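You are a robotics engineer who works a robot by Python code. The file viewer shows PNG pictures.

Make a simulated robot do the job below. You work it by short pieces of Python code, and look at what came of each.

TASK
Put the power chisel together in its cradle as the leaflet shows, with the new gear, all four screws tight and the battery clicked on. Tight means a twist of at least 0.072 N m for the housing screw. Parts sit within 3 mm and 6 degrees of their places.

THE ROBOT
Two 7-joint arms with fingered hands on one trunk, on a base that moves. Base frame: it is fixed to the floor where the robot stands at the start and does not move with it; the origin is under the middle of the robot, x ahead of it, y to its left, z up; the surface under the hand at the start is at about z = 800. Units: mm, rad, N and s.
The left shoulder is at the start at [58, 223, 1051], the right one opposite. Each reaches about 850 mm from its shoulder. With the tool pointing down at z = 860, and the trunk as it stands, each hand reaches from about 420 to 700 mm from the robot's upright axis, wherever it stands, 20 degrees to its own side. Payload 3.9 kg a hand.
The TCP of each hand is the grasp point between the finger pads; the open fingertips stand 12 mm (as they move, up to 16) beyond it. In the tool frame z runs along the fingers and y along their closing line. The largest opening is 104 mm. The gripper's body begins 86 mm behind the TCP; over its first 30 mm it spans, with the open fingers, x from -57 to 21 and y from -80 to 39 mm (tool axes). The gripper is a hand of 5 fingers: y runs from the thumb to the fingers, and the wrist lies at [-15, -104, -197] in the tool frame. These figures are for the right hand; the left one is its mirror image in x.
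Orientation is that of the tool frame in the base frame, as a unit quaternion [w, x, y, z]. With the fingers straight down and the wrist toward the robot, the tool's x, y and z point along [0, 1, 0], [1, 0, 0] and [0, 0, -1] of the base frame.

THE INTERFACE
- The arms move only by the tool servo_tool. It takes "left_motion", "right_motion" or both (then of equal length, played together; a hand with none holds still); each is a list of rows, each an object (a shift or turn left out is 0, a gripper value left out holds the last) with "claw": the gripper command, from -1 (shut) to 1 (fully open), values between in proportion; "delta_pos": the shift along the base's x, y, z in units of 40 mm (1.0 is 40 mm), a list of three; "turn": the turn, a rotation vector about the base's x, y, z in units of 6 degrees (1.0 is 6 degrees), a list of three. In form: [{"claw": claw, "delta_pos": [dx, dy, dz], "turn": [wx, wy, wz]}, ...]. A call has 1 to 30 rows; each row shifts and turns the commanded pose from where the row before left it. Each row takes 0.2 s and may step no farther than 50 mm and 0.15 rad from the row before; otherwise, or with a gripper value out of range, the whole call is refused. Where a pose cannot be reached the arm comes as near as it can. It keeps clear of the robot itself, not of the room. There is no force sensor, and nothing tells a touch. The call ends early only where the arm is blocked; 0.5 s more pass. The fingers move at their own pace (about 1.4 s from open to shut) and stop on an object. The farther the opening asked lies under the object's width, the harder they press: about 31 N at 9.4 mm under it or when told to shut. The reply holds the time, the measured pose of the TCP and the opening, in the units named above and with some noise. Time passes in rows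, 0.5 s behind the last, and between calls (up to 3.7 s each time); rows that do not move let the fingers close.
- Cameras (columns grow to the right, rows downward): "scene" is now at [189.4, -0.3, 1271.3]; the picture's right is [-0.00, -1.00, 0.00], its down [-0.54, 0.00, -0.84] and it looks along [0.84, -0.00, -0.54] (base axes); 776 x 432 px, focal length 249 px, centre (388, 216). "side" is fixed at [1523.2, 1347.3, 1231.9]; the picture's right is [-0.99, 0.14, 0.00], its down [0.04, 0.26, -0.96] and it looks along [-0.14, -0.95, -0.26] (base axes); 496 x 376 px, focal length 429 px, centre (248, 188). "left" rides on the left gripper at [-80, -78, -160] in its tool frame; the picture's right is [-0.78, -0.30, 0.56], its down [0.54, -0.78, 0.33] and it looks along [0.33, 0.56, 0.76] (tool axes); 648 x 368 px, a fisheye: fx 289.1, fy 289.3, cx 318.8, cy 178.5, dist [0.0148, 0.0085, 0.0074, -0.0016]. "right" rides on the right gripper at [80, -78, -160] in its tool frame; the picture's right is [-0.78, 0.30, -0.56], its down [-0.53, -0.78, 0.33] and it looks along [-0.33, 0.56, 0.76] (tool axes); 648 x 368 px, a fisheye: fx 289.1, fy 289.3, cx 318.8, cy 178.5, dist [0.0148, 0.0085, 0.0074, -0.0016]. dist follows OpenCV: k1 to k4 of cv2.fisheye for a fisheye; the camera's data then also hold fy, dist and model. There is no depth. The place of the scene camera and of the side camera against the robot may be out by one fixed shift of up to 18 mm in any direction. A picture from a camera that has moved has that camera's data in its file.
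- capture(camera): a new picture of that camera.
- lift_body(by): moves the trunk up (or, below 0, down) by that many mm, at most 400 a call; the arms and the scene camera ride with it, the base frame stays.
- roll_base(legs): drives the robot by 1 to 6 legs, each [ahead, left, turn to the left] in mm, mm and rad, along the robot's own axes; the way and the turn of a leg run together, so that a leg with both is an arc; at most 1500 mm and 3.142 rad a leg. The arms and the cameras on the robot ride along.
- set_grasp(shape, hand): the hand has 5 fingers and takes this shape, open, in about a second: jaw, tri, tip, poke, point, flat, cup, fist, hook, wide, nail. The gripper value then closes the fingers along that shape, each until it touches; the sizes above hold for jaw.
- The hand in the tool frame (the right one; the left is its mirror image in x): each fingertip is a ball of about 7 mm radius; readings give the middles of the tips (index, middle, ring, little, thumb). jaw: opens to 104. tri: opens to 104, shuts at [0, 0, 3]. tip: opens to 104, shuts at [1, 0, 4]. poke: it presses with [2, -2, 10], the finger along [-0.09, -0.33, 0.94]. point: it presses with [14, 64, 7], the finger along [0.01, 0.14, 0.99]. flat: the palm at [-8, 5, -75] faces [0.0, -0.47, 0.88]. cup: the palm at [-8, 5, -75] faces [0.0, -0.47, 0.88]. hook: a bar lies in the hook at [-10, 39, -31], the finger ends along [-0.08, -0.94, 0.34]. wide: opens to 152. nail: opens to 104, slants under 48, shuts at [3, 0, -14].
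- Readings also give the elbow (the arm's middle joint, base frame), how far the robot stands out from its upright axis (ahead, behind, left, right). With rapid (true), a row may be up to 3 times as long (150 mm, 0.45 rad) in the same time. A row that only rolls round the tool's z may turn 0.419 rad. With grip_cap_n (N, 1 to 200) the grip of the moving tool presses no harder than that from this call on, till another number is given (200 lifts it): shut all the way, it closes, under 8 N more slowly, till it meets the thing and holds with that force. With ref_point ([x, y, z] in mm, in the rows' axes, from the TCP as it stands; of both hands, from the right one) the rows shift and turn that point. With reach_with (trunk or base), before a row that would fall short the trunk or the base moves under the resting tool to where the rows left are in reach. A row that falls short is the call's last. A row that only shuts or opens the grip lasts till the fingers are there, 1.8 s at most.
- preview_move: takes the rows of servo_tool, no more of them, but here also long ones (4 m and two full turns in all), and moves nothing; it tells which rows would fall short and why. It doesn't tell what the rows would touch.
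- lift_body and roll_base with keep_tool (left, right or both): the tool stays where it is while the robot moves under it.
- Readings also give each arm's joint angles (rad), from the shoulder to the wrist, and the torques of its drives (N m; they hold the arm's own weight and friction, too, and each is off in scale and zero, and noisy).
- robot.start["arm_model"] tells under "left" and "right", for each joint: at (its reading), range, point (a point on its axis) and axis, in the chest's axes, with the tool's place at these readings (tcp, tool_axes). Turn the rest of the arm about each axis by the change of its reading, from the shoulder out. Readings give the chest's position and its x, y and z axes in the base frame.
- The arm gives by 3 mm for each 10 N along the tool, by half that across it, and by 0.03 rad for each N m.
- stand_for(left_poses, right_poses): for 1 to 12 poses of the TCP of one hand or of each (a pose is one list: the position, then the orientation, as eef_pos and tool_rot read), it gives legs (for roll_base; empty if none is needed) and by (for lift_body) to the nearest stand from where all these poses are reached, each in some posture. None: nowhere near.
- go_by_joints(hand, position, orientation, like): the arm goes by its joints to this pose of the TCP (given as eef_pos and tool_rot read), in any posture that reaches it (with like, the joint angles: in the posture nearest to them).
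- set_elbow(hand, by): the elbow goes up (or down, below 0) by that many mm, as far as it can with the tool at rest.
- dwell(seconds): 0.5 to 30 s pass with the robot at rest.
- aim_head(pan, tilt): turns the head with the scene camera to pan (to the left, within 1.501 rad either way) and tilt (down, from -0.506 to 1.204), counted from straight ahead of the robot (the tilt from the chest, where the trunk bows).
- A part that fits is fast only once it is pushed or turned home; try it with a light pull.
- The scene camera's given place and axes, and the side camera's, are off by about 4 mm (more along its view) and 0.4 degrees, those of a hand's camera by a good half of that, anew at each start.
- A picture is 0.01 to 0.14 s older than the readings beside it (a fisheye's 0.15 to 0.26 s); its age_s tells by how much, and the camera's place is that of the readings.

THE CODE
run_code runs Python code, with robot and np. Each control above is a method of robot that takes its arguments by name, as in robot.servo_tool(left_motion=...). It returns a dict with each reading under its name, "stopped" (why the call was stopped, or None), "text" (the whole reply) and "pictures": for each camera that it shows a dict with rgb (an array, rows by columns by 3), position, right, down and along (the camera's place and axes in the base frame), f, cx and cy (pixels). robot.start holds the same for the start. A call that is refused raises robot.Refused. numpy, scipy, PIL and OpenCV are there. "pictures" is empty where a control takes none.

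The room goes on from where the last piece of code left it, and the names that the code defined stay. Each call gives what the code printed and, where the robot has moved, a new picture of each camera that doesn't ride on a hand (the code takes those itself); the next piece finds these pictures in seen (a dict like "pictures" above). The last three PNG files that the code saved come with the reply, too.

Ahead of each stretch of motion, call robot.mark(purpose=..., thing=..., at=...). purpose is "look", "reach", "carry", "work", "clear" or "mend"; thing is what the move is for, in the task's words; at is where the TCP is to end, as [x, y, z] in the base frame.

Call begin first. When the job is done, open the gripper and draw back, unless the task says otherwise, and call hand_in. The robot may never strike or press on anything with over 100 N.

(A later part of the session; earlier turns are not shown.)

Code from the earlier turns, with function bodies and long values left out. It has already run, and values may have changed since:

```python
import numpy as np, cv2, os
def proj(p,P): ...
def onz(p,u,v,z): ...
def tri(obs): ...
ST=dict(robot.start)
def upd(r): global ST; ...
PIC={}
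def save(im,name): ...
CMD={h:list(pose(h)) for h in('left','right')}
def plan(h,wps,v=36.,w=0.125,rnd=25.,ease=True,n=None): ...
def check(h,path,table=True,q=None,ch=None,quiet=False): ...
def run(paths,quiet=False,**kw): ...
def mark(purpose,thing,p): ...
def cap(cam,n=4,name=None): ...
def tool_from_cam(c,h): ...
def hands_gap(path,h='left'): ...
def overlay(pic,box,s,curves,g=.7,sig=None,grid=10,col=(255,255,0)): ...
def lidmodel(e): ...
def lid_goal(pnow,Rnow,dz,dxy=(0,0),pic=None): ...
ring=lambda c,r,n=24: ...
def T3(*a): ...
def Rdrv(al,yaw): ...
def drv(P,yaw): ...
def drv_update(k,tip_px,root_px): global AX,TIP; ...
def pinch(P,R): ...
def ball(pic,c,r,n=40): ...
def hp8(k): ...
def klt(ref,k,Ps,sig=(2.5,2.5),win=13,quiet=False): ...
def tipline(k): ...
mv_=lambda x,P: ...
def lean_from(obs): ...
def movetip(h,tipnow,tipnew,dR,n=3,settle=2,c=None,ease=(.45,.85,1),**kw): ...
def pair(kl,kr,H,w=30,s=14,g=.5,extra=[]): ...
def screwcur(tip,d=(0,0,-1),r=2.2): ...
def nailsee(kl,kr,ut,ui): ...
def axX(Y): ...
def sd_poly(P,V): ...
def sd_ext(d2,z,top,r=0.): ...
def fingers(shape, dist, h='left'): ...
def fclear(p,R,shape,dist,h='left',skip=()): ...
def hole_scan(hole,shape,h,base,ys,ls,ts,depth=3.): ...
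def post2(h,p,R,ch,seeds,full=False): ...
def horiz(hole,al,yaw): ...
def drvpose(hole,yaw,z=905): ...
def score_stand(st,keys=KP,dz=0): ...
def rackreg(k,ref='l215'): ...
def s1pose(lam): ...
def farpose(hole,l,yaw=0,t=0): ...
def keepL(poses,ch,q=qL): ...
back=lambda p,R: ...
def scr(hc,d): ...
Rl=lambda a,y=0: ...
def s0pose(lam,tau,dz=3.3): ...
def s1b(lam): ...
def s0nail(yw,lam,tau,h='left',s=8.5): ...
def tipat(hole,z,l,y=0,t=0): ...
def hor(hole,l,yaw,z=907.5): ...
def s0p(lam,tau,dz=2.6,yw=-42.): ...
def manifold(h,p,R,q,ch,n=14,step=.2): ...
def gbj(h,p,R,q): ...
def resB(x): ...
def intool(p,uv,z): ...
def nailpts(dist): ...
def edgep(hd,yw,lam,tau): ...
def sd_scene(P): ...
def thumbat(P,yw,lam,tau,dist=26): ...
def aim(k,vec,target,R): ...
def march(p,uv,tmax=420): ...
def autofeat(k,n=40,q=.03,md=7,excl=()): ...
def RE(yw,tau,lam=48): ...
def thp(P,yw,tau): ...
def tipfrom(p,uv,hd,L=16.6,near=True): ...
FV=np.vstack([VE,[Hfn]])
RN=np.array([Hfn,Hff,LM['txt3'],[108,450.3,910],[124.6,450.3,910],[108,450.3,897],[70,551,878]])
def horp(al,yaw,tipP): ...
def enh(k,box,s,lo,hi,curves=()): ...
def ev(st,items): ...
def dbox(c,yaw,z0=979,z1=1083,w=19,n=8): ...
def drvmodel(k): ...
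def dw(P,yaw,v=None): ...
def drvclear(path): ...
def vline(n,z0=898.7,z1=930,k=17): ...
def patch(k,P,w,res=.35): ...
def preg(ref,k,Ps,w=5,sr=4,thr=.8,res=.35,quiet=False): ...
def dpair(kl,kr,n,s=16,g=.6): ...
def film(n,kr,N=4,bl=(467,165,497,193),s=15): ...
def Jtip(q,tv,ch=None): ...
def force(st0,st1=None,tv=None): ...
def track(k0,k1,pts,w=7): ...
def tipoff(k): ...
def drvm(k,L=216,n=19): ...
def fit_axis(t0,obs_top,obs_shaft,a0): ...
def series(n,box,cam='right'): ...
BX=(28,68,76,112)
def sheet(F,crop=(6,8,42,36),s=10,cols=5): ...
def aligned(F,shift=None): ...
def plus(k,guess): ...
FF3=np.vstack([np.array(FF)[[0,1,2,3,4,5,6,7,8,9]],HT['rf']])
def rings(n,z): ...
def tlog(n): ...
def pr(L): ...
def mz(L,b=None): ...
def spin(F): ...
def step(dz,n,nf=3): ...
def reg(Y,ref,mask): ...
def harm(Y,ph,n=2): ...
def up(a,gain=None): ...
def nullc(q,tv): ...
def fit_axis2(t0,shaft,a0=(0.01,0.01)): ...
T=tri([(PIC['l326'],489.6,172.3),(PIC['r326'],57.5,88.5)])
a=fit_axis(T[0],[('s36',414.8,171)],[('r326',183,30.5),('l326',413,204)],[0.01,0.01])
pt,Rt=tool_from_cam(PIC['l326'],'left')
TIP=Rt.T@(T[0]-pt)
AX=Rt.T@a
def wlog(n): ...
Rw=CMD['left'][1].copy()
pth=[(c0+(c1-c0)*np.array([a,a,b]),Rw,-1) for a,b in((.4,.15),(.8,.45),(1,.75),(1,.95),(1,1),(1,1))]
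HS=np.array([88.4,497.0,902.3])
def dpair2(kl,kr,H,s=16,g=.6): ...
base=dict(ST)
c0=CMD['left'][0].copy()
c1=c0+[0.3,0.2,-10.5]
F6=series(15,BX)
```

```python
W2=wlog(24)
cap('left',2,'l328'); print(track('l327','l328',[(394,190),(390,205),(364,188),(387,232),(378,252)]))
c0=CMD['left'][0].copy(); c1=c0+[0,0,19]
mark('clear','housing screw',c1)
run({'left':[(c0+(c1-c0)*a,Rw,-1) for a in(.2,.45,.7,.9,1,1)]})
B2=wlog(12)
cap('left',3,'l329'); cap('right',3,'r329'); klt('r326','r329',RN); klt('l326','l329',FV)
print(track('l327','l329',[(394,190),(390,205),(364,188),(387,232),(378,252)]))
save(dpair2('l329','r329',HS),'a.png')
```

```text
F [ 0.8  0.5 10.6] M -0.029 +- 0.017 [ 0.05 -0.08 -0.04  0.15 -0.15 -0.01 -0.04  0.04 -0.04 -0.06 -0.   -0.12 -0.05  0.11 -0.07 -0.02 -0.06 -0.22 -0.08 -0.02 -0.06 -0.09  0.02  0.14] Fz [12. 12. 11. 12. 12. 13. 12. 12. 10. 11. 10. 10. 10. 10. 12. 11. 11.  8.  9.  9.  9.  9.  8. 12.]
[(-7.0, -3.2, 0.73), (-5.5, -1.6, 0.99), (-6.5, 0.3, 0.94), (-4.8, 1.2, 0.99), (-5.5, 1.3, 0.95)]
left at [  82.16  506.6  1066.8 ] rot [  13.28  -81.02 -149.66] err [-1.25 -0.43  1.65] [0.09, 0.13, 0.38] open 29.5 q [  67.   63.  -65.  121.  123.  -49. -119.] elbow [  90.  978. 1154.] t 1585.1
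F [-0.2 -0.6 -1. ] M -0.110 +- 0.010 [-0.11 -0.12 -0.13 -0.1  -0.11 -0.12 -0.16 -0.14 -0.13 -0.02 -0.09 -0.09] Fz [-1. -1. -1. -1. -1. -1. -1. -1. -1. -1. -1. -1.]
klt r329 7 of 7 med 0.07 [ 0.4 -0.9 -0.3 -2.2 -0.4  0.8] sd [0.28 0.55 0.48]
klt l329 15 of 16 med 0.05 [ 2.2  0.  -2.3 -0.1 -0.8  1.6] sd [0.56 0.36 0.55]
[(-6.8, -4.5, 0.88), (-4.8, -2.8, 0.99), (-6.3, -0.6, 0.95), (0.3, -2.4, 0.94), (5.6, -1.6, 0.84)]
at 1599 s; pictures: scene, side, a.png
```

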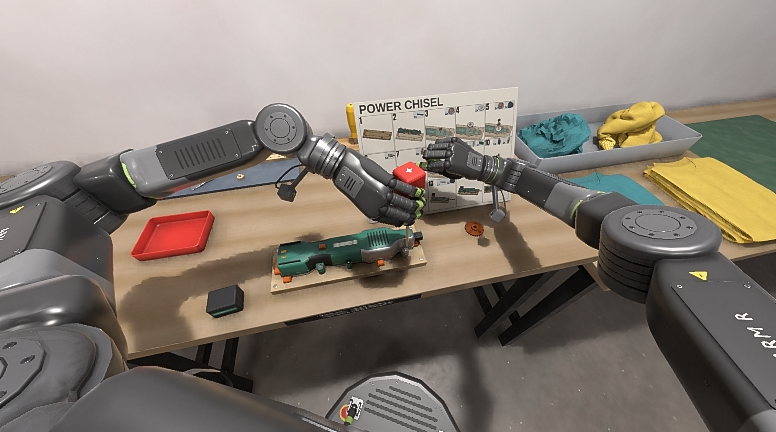

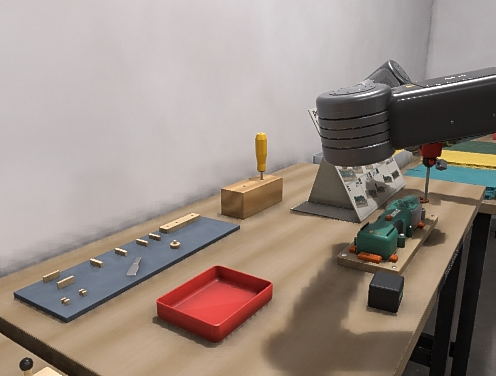

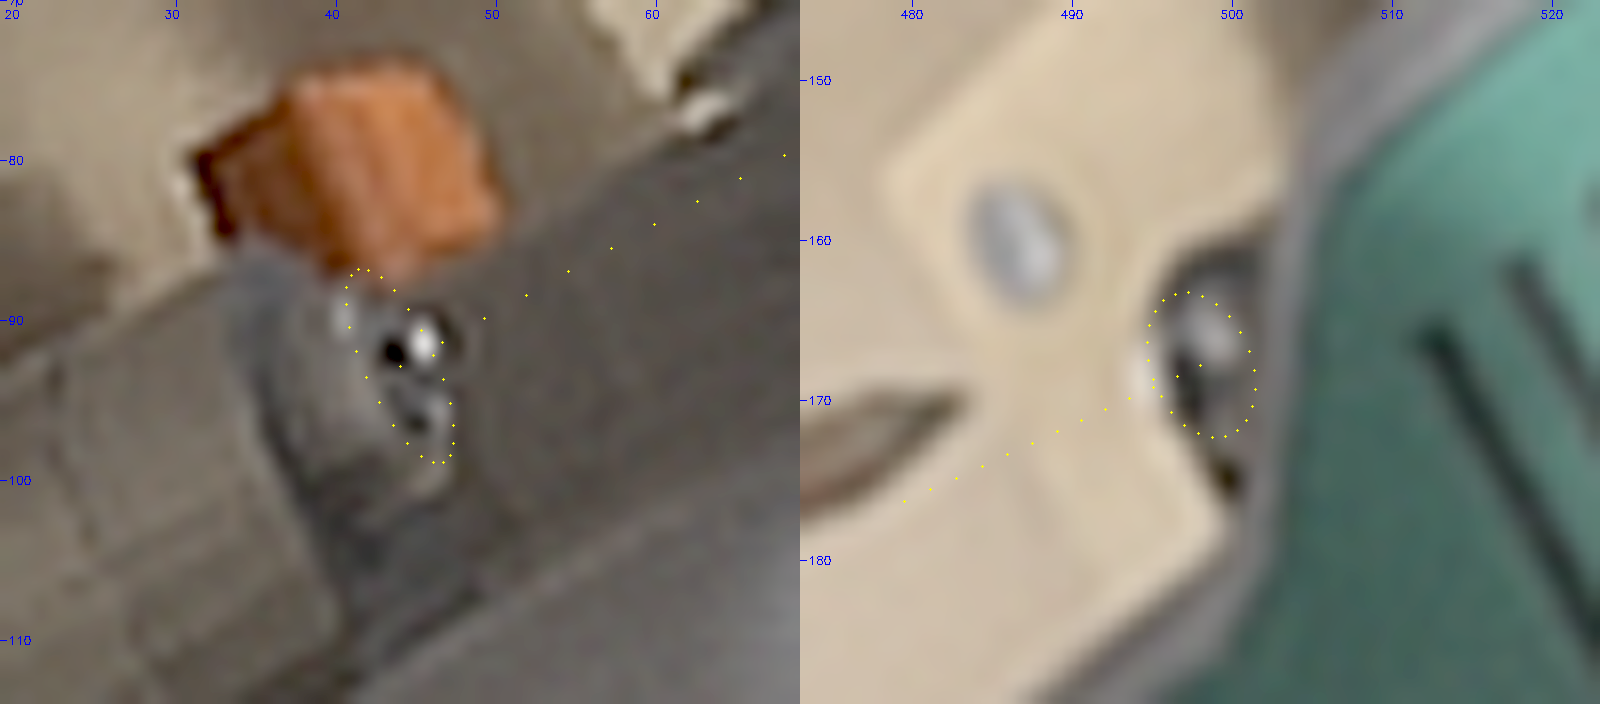

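```python
import inspect
T,res=tri([(PIC['l329'],483.7,169.8),(PIC['r329'],61.5,77.5)])[:2]
print(T,res)
print(tool_from_cam(PIC['l329'],'left'))
p,R=tool_from_cam(PIC['l329'],'left')
print('tip in tool', R.T@(np.array(T)-p), 'old', TIP)
print('CMD',CMD['left'][0], CMD['left'][0]+CMD['left'][1]@TIP, CMD['left'][1]@AX)
cap('scene',6,'s37')
mdl=drvm('l329')
print(np.round(mdl[[0,9,18]],1))
print(proj(PIC['s37'],mdl[[0,9,18]]))
a=enh('l329',(440,110,540,200),8,0,200,[drvm('l329')])
b=enh('r329',(20,20,120,110),8,0,200,[drvm('l329')])
save(np.hstack([a,b]),'a.png')
uv=proj(PIC['s37'],mdl[18:19])[0]
save(enh('s37',(int(uv[0])-40,int(uv[1])-30,int(uv[0])+60,int(uv[1])+90),8,0,255,[mdl]),'b.png')
```

```text
[ 84.92 495.75 917.36] [array([0.3, 0.4]), array([-0.1, -0.7])]
(array([  83.29,  503.73, 1065.26]), array([[ 0.07, -0.97,  0.21],
       [-0.54, -0.22, -0.82],
       [ 0.84, -0.06, -0.54]]))
tip in tool [-119.9     8.95   86.51] old [-123.14    5.53   87.92]
CMD [  83.41  507.03 1065.15] [ 88.56 500.41 913.97] [-0.01  0.01  1.  ]
[[  88.3  497.1  914.1]
 [  86.9  498.6 1022.1]
 [  85.4  500.2 1130. ]]
[[405.99 246.37]
 [408.45 216.57]
 [411.93 174.37]]
at 1604 s; pictures: a.png, b.png
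```

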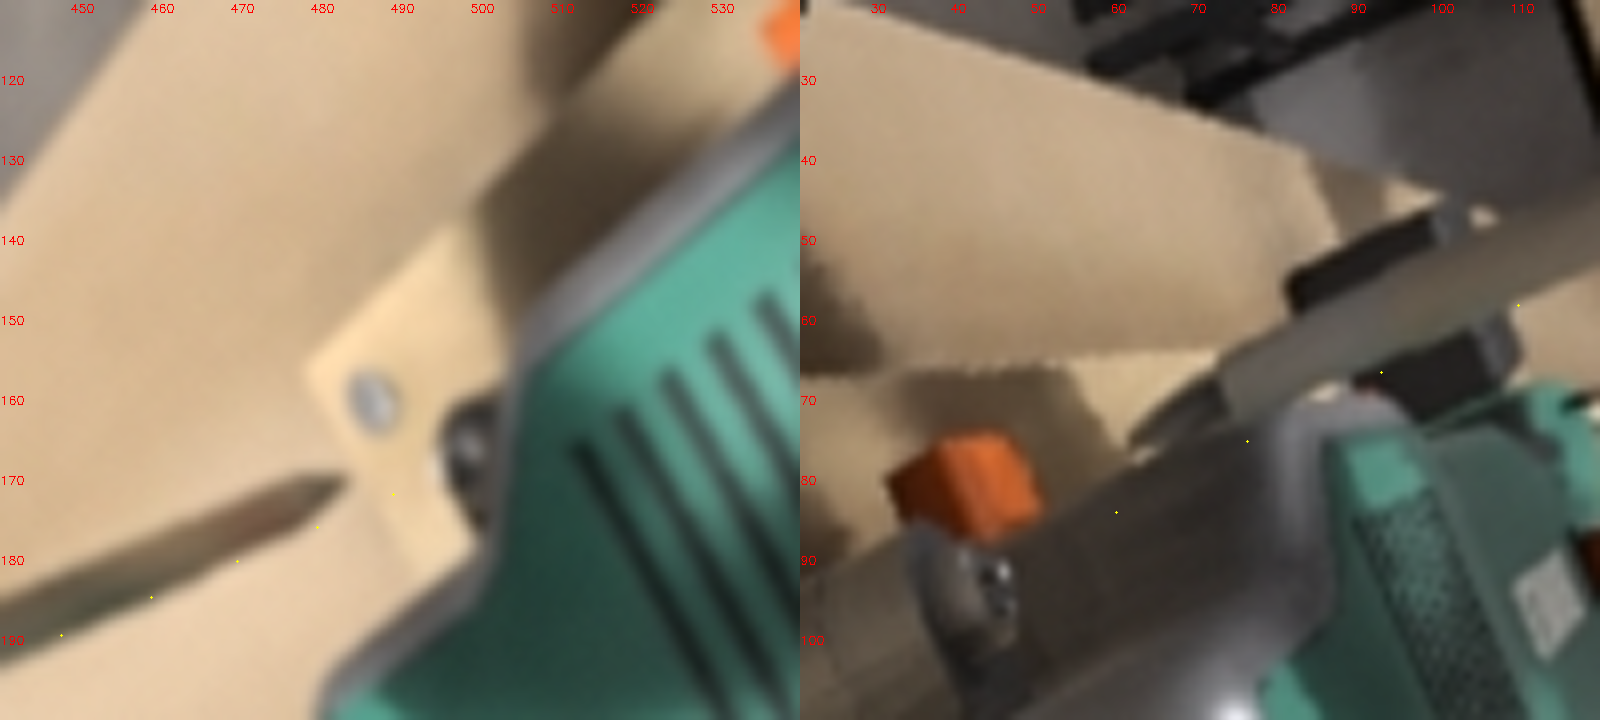

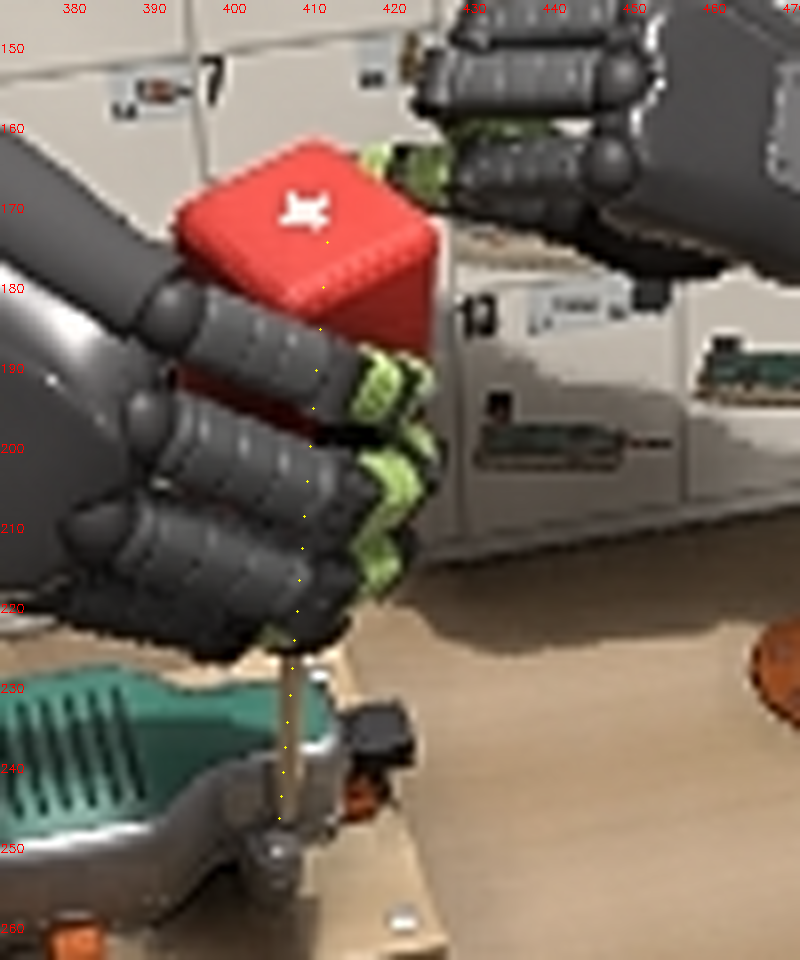

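```python
print(plus('s37',(409,170.5)))
a=enh('l329',(300,120,500,260),6,0,200,[drvm('l329')])
save(a,'a.png')
b=enh('r329',(40,0,240,110),6,0,200,[drvm('l329')])
save(b,'b.png')
import dis
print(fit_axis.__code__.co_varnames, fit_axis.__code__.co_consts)
```

```text
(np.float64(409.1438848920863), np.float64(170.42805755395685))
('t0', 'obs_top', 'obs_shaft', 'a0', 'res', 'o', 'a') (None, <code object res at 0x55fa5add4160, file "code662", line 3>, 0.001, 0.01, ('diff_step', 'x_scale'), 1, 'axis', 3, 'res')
at 1604 s; pictures: a.png, b.png
```

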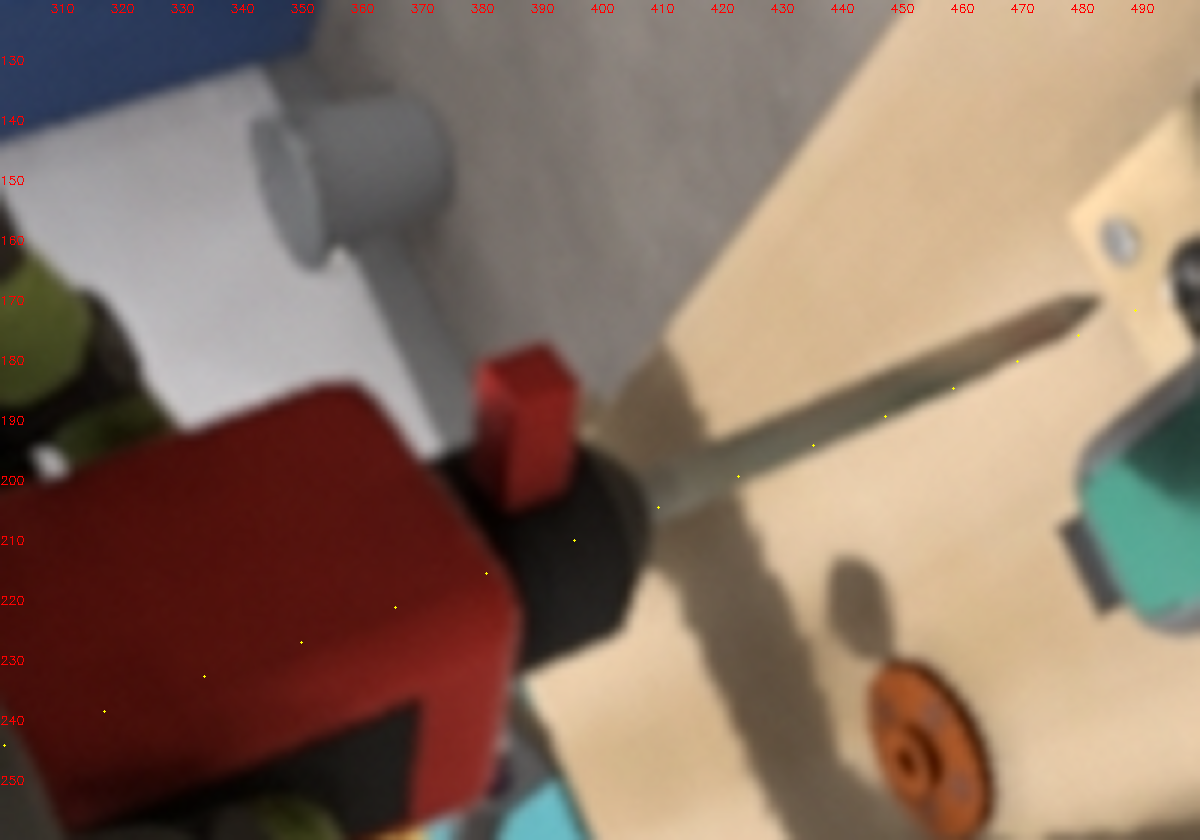

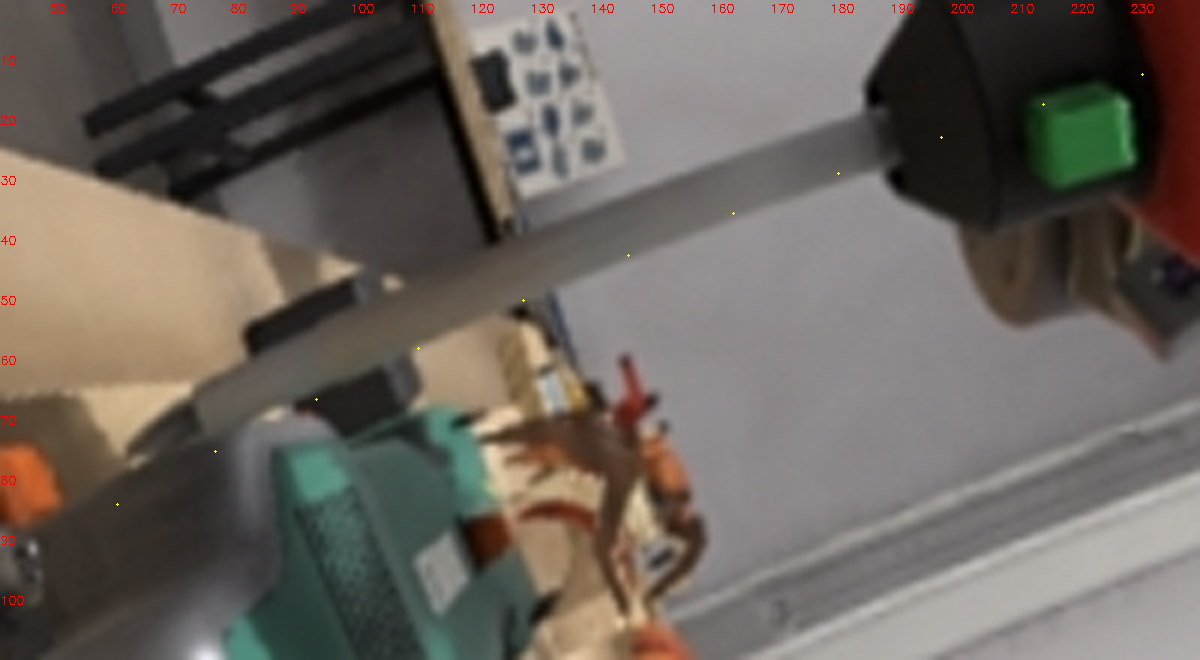

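```python
t0=np.array(T)
a=fit_axis(t0,[(PIC['s37'],409.14,170.43)],[(PIC['l329'],409,202.2),(PIC['r329'],183,24.2),(PIC['s37'],407.3,228)],np.array([0,0,1.]))
print(a)
print(R.T@a, AX)
```

```text
Traceback (most recent call last):
  File "code708", line 3, in <module>
    a=fit_axis(t0,[(PIC['s37'],409.14,170.43)],[(PIC['l329'],409,202.2),(PIC['r329'],183,24.2),(PIC['s37'],407.3,228)],np.array([0,0,1.]))
  File "code662", line 10, in fit_axis
    o=least_squares(res,a0,diff_step=1e-3,x_scale=.01); a=np.r_[o.x,1]; print('axis',o.x.round(3),'res',o.fun.round(1)); return a/np.linalg.norm(a)
  File "code662", line 5, in res
    for k,u,v in obs_top: r+=list((proj(PIC[k],(t0+a*216)[None])[0]-[u,v])*[1,.4]/.7)
                                        ~~~^^^
TypeError: unhashable type: 'dict'
at 1604 s; pictures: none, as the robot has not moved
```

```python
a=fit_axis(t0,[('s37',409.14,170.43)],[('l329',409,202.2),('r329',183,24.2),('s37',407.3,228)],np.array([0.001,0.001]))
print(a)
print(R.T@a, AX)
```

```text
axis [0.   0.04] res [ 0.2  1.6 -0.7 -1.  -0.6]
[0.   0.04 1.  ]
[ 0.82 -0.07 -0.57] [ 0.83 -0.05 -0.55]
at 1604 s; pictures: none, as the robot has not moved
```

```python
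TIP_old=TIP.copy(); AX_old=AX.copy()
TIP=R.T@(t0-p); AX=R.T@a; AX=AX/np.linalg.norm(AX)
print(TIP,AX, tipoff('l329'))
for k in ['l311','l314','l316']:
    try: print(k, tool_from_cam(PIC[k],'left')[0], PIC[k]['position'])
    except Exception as e: print(k,e)
h='left'
cur=CMD[h][0]+CMD[h][1]@TIP
print(cur)
path=plan(h,[dw([cur[0]-3,cur[1]+15,935],-78),dw([80,680,935],-74),dw([82.9,692.8,918],-74)],v=30)
print(len(path)); print(check(h,path)); print(drvclear(path)); print(hands_gap(path,h))
```

```text
[-119.9     8.95   86.51] [ 0.82 -0.07 -0.57] [-0.21 -3.36  0.12]
l311 [  79.51  698.15 1054.82] [ 102.91  888.7  1079.8 ]
l314 [  80.63  698.83 1050.16] [ 103.96  889.31 1075.68]
l316 [  79.35  699.69 1040.42] [ 102.26  890.32 1065.22]
[ 85.13 499.11 917.25]
9
left 9 rows; ik err 0.0 q [  59.  101.  -65.  127.  151.  -59. -152.] {}
[ 1.02  1.76 -1.13  2.21  2.63 -1.03 -2.66]
{'cradle': (24.0, 0, 8), 'works': (-2.0, 0, 0), 'btn': (22.0, 1, 8)}
105
at 1604 s; pictures: none, as the robot has not moved
```

```python
mark('work','rear near housing screw: make sure it is tight',path[-1][0])
run({h:path+[path[-1]]*3})
cap('left',4,'l330'); cap('scene',6,'s38'); cap('right',4,'r330')
klt('l311','l330',FF3)
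print(tipoff('l330'))
Hrn=np.array([82.9,692.8,902.3])
m=drvmodel('l330'); print(m[0])
def ringc(H,r=3.5): return np.array([H+[r*np.cos(t),r*np.sin(t),0] for t in np.linspace(0,2*np.pi,16,endpoint=False)])
def vl(H,L=30): return np.array([H+[0,0,z] for z in np.linspace(0,L,11)])
def crop(k,H,w=30,s=12,lo=0,hi=220,curves=()):
    u,v=proj(PIC[k],np.atleast_2d(H))[0]; u=int(u);v=int(v)
    return enh(k,(u-w,v-w,u+w,v+w),s,lo,hi,curves)
save(np.hstack([crop('l330',Hrn+[0,0,8],curves=[ringc(Hrn),vl(Hrn)]),crop('s38',Hrn+[0,0,8],curves=[ringc(Hrn),vl(Hrn)])]),'a.png')
save(crop('r330',Hrn+[0,0,8],curves=[ringc(Hrn),vl(Hrn)]),'b.png')
```

```text
left at [  79.77  692.72 1067.1 ] rot [  16.17  -76.54 -148.14] err [-0.94 -1.74  1.  ] [-0.2, 0.03, 0.18] open 28.8 q [  57.  101.  -63.  127.  151.  -58. -153.] elbow [ -54. 1105. 1246.] t 1606.7
klt l330 9 of 11 med 0.14 [-1.2  1.1 -0.6 -2.3  1.3  3.7] sd [0.52 0.38 0.78]
[-2.14 -3.34  1.51]
[ 80.76 689.46 919.51]
at 1615 s; pictures: scene, side, a.png, b.png
```

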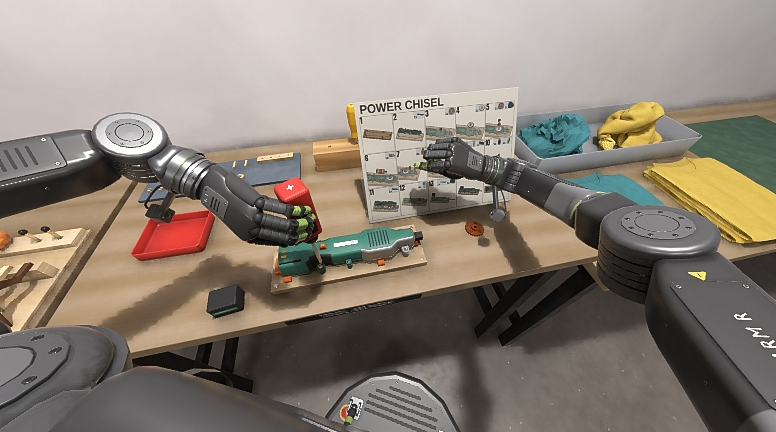

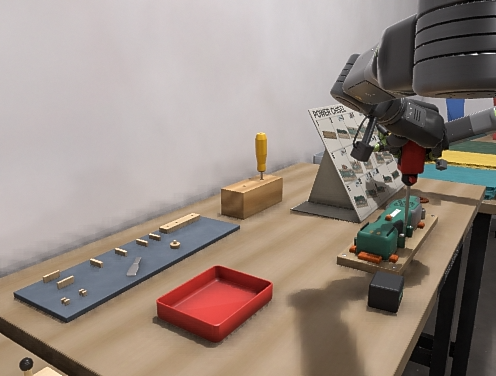

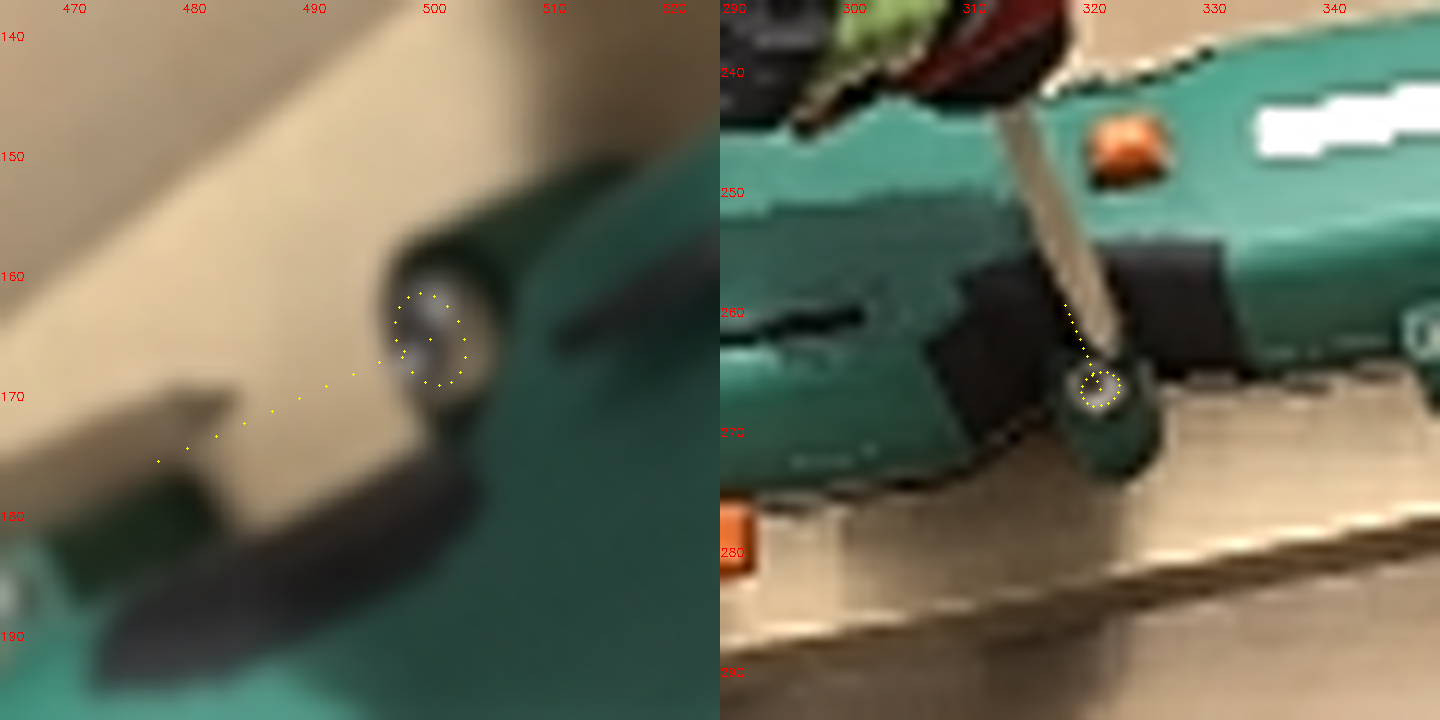

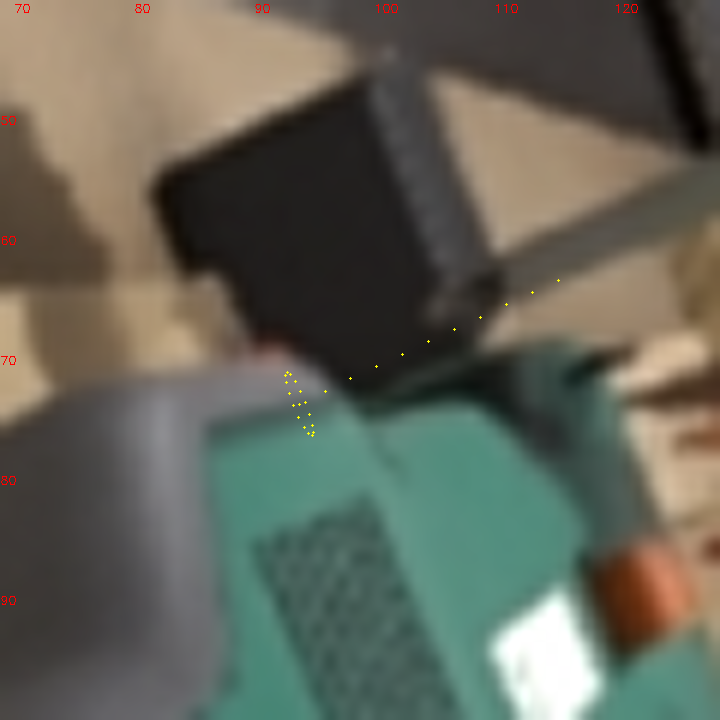

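```python
def tipgo(d,v=12,settle=3):
    p0,R0=CMD[h][0],CMD[h][1]
    pth=plan(h,[(p0+np.array(d,float),R0,None,None)],v=v)
    run({h:pth+[pth[-1]]*settle})
try:
    print(dw([0,0,0],0)[2:])
except Exception as e: print(e)
tipgo([2.3,3.5,-14.0],v=6)
cap('left',4,'l331'); cap('scene',6,'s39')
klt('l311','l331',FF3)
print(tipoff('l331'), drvmodel('l331')[0])
save(np.hstack([crop('l331',Hrn+[0,0,4],w=20,s=18,curves=[ringc(Hrn),vl(Hrn)]),crop('s39',Hrn+[0,0,4],w=20,s=18,curves=[ringc(Hrn),vl(Hrn)])]),'a.png')
```

```text
(-1, None)
left at [  81.68  697.01 1052.8 ] rot [  16.17  -76.54 -148.14] err [-1.33 -0.95  0.7 ] [-0.2, 0.03, 0.18] open 28.2 q [  56.  101.  -65.  126.  151.  -58. -155.] elbow [ -53. 1102. 1242.] t 1618.0
klt l331 8 of 11 med 0.05 [-2.6  0.5 -0.1 -3.   0.1 10.3] sd [0.43 0.33 0.66]
[-1.54 -3.97  1.27] [ 83.66 692.33 905.27]
at 1624 s; pictures: scene, side, a.png
```

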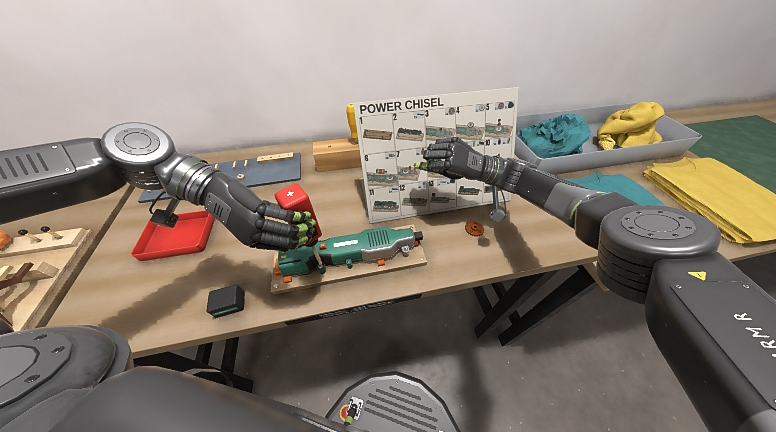

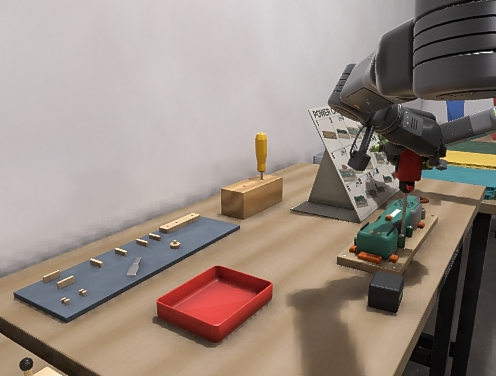

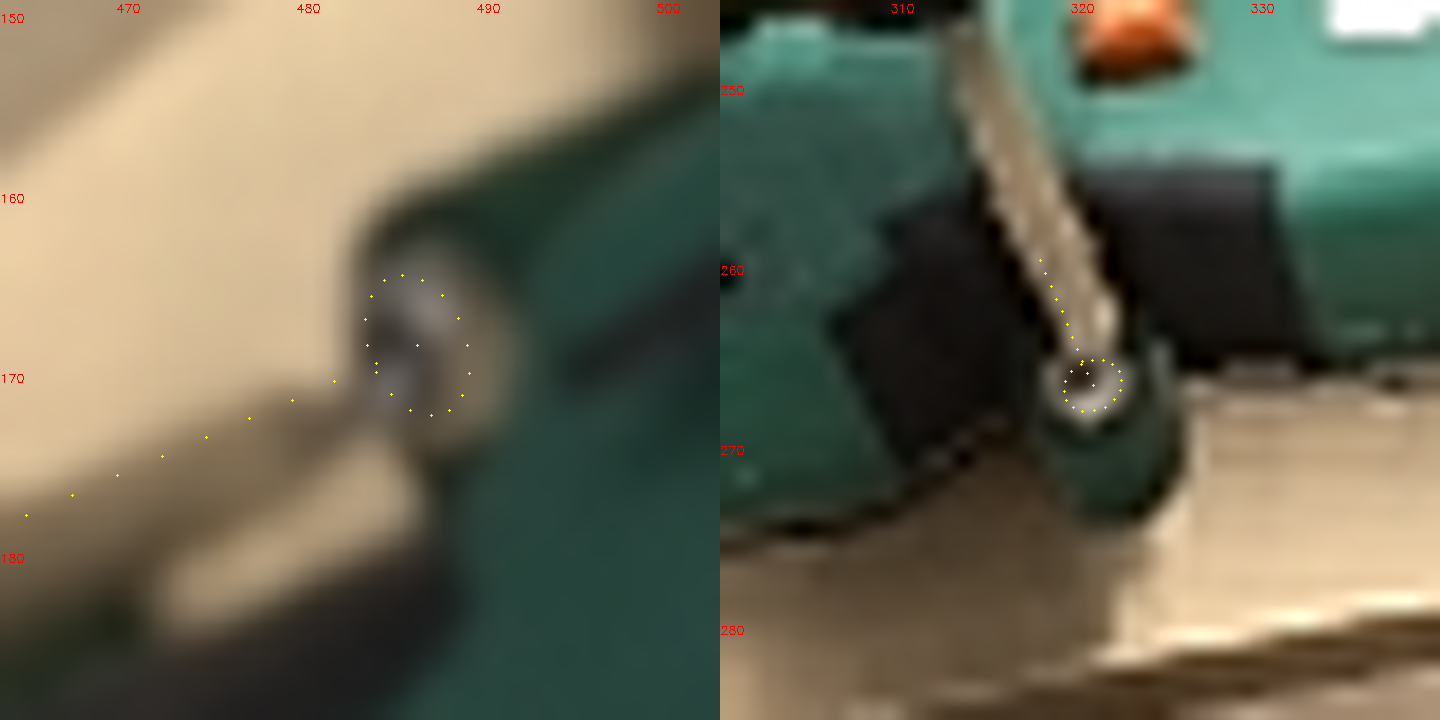

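```python
tipgo([-1.3,1.3,-0.8],v=3,settle=2)
base=dict(ST)
B0=wlog(8)
cap('left',3,'l332'); cap('scene',4,'s40')
klt('l311','l332',FF3)
print(tipoff('l332'), drvmodel('l332')[0])
save(np.hstack([crop('l332',Hrn+[0,0,4],w=20,s=18,curves=[ringc(Hrn),vl(Hrn)]),crop('s40',Hrn+[0,0,4],w=20,s=18,curves=[ringc(Hrn),vl(Hrn)])]),'a.png')
```

```text
left at [  81.03  698.03 1052.5 ] rot [  16.1   -76.67 -148.08] err [-0.68 -1.22  1.2 ] [-0.29, 0.06, 0.15] open 28.0 q [  56.  101.  -65.  127.  151.  -58. -156.] elbow [ -56. 1105. 1245.] t 1626.5
F [-0.1  0.8  0.6] M -0.126 +- 0.013 [-0.1  -0.14 -0.14 -0.12 -0.11 -0.13 -0.21 -0.08] Fz [ 2.  1.  0.  1.  0.  1. -0. -0.]
klt l332 9 of 11 med 0.1 [-2.4  0.3 -0.2 -1.5  0.2 11. ] sd [0.45 0.31 0.68]
[-1.87 -3.92  1.27] [ 82.03 693.68 904.47]
at 1638 s; pictures: scene, side, a.png
```

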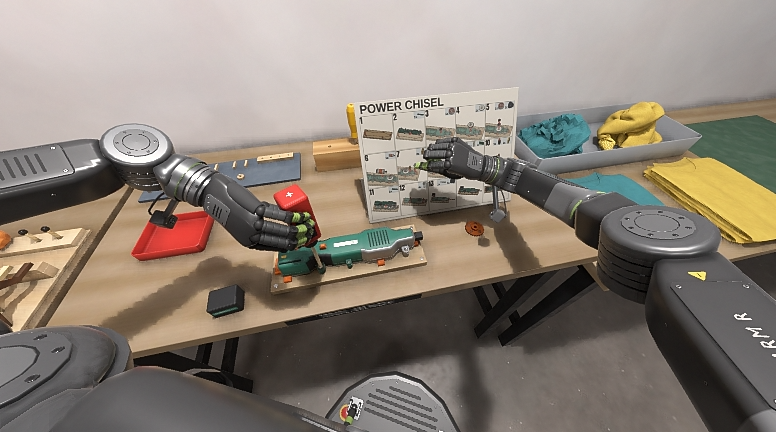

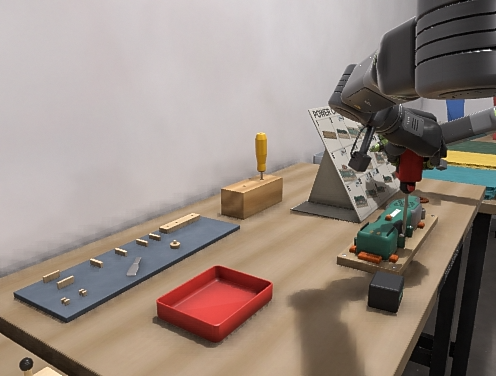

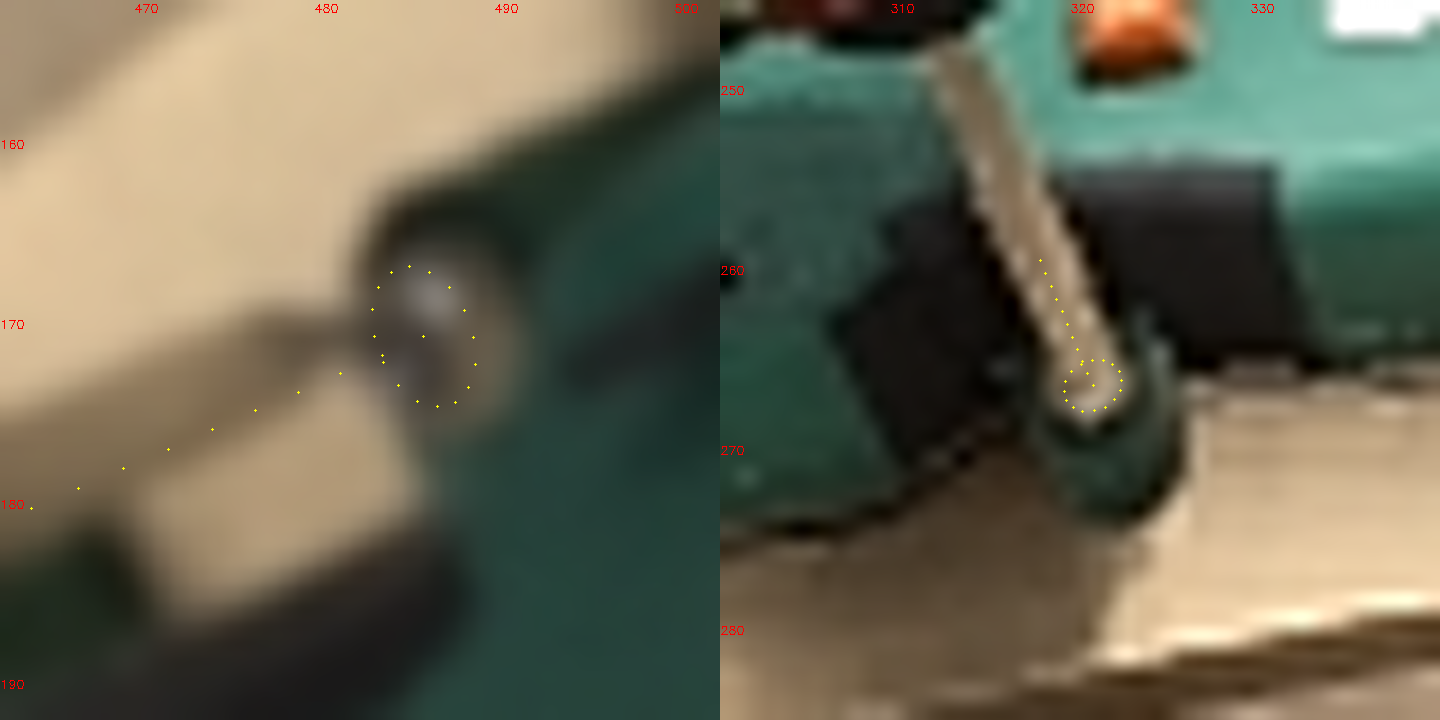

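```python
p0,R0=CMD[h][0].copy(),CMD[h][1].copy()
pth=[(p0+np.array(d),R0,-1) for d in [[0.8,-0.2,-0.8],[0.8,-0.2,-2.5],[0.8,-0.2,-4.5],[0.8,-0.2,-6.5],[0.8,-0.2,-8.5],[0.8,-0.2,-10.5],[0.8,-0.2,-10.5]]]
print(path[-1][2:], len(path[-1]))
run({h:pth})
B1=wlog(10)
cap('left',1,'l333'); cap('scene',1,'s41')
save(np.hstack([crop('l333',Hrn+[0,0,4],w=20,s=18,curves=[ringc(Hrn),vl(Hrn)]),crop('s41',Hrn+[0,0,4],w=20,s=18,curves=[ringc(Hrn),vl(Hrn)])]),'a.png')
```

```text
(-1.0,) 3
left at [  80.75  698.05 1047.3 ] rot [  16.4   -76.76 -147.77] err [-1.77 -1.01  6.5 ] [-0.45, -0.06, 0.43] open 28.7 q [  56.  102.  -66.  126.  152.  -57. -157.] elbow [ -54. 1104. 1246.] t 1641.4
F [ 0.1  0.9 15.5] M -0.028 +- 0.029 [-0.09 -0.07  0.03 -0.02 -0.06  0.11 -0.17  0.01 -0.12  0.11] Fz [17. 16. 18. 16. 16. 14. 13. 17. 10. 18.]
at 1651 s; pictures: scene, side, a.png
```

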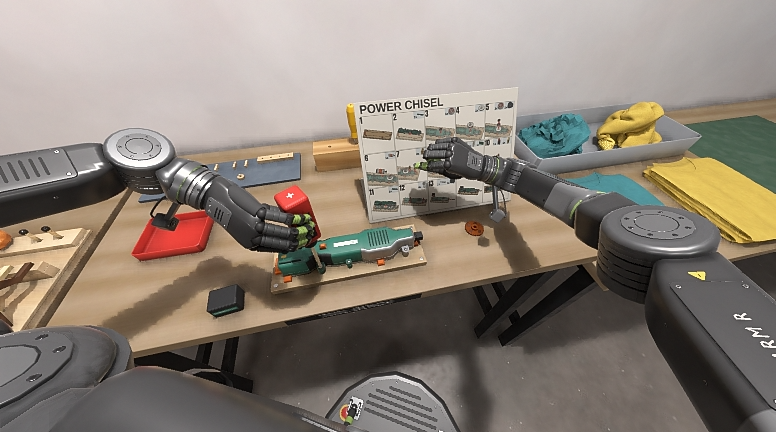

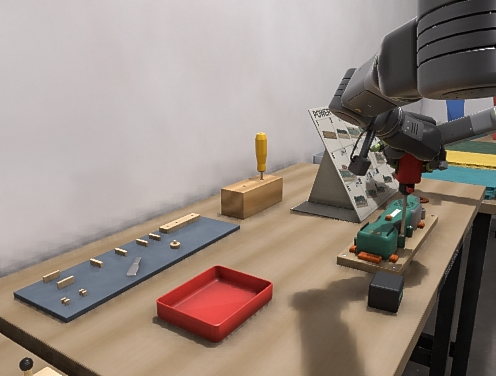

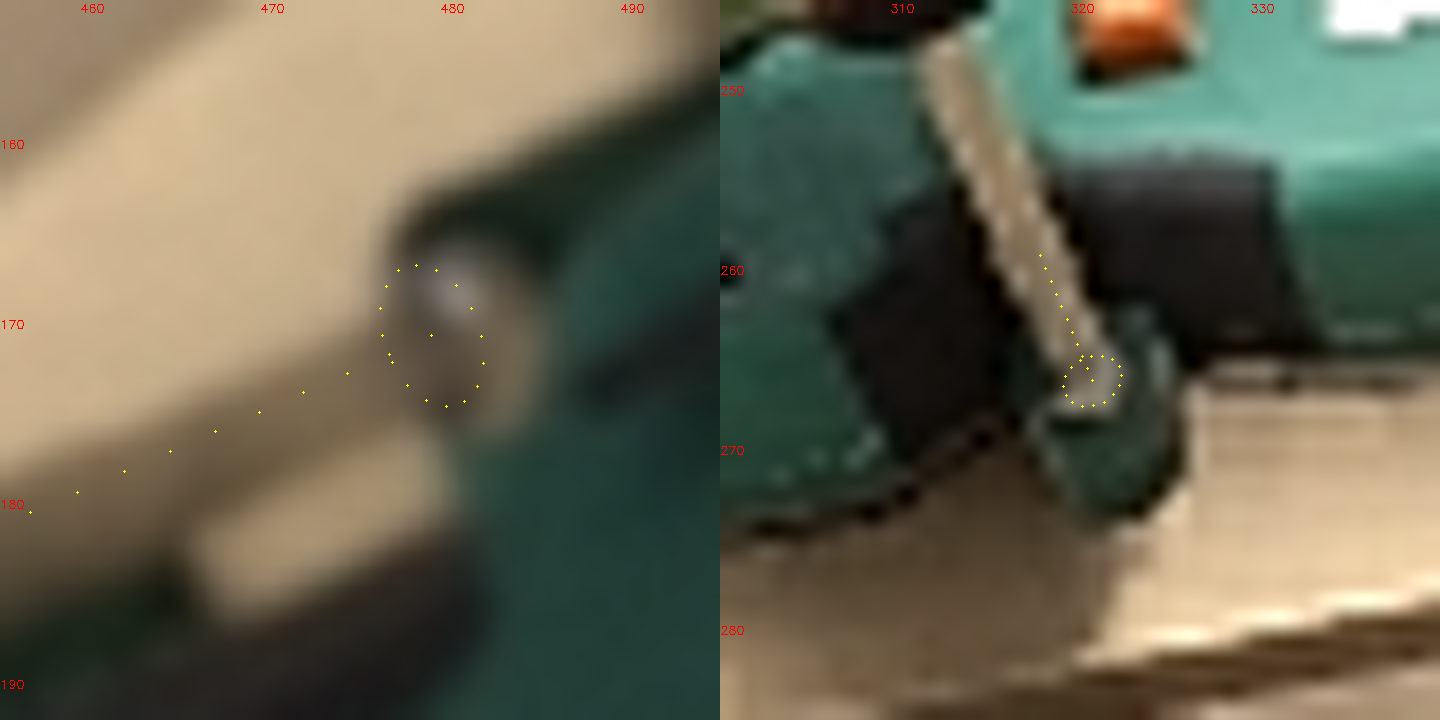

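```python
B2=wlog(8)
```

```text
F [ 0.6  1.4 13.8] M -0.058 +- 0.026 [-0.12 -0.02 -0.09 -0.05  0.1  -0.07 -0.12 -0.08] Fz [16. 15. 12. 13. 14. 16. 13. 13.]
at 1660 s; pictures: scene, side
```

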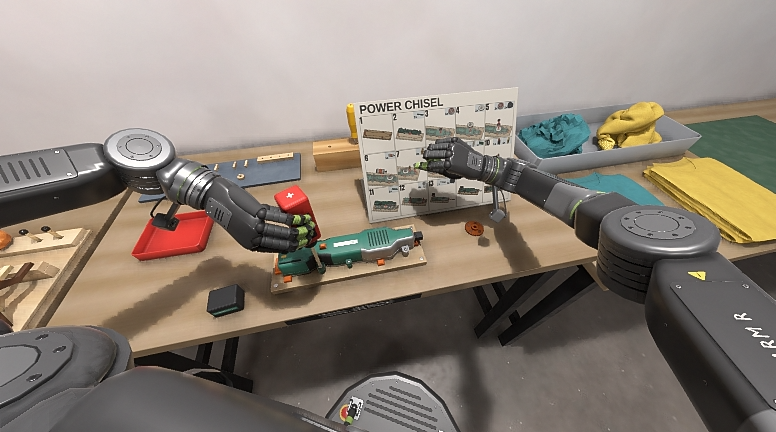

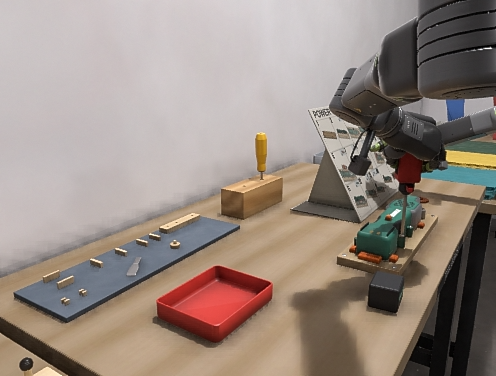

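```python
cur=CMD[h][0]+CMD[h][1]@TIP
print(cur)
Hff=np.array([144.6,496.8,902.3])
path=plan(h,[dw([cur[0],cur[1],cur[2]+19],-74,10),dw([cur[0],cur[1]-10,940],-74),dw([140,515,940],-80),dw([Hff[0]+1,Hff[1]+3.5,915],-80)],v=30)
print(len(path)); print(check(h,path)); print(drvclear(path)); print(hands_gap(path,h))
print(np.round([p_+R_@TIP for p_,R_,c_ in path],0))
```

```text
[ 84.7 697.4 892.7]
12
left 12 rows; ik err 0.0 q [  66.   56.  -60.  104.  126.  -63. -126.] {}
[ 1.15  0.98 -1.04  1.82  2.19 -1.09 -2.2 ]
{'cradle': (2.0, 0, 0), 'works': (-4.0, 1, 0), 'btn': (19.0, 0, 3), 'table': (34.0, 0, 0)}
63
[[ 85. 697. 896.]
 [ 85. 697. 904.]
 [ 85. 694. 920.]
 [ 87. 680. 936.]
 [ 95. 656. 940.]
 [104. 629. 940.]
 [112. 601. 940.]
 [121. 574. 940.]
 [130. 547. 940.]
 [138. 522. 936.]
 [144. 505. 923.]
 [146. 500. 915.]]
at 1660 s; pictures: none, as the robot has not moved
```

```python
path=plan(h,[dw([cur[0],cur[1],cur[2]+19],-74,10),dw([cur[0],cur[1]-6,942],-74),dw([147,502,942],-80),dw([Hff[0]+1.5,Hff[1]+3.5,914],-80,14)],v=30,rnd=15)
print(np.round([p_+R_@TIP for p_,R_,c_ in path],0)[-6:], hands_gap(path,h))
mark('work','front far housing screw: make sure it is tight',path[-1][0])
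run({h:path+[path[-1]]*3})
cap('left',4,'l334'); cap('right',4,'r334')
klt('l307','l334',FV); klt('r329','r334',RN)
print(tipoff('l334'), drvmodel('l334')[0])
save(np.hstack([crop('l334',Hff+[0,0,8],curves=[ringc(Hff),vl(Hff)]),crop('r334',Hff+[0,0,8],curves=[ringc(Hff),vl(Hff)])]),'a.png')
```

```text
[[129. 557. 942.]
 [138. 530. 942.]
 [145. 509. 939.]
 [147. 501. 930.]
 [146. 501. 918.]
 [146. 500. 914.]] 63
left at [ 143.2   502.44 1062.7 ] rot [  12.68  -78.99 -153.22] err [-0.9   0.27  0.6 ] [0.13, -0.04, 0.24] open 28.1 q [  68.   58.  -63.  106.  127.  -61. -127.] elbow [ 105.  950. 1150.] t 1664.5
klt l334 15 of 16 med 0.09 [-0.7 -0.3 -1.5  0.8  0.6  8.2] sd [0.53 0.43 0.69]
klt r334 3 of 7 med 0.03 [ 1.  -1.1  0.1  0.  -0.1 -0.1] sd [0.42 0.95 0.54]
[ 1.03 -0.94  0.3 ] [147.13 499.36 914.3 ]
at 1669 s; pictures: scene, side, a.png
```

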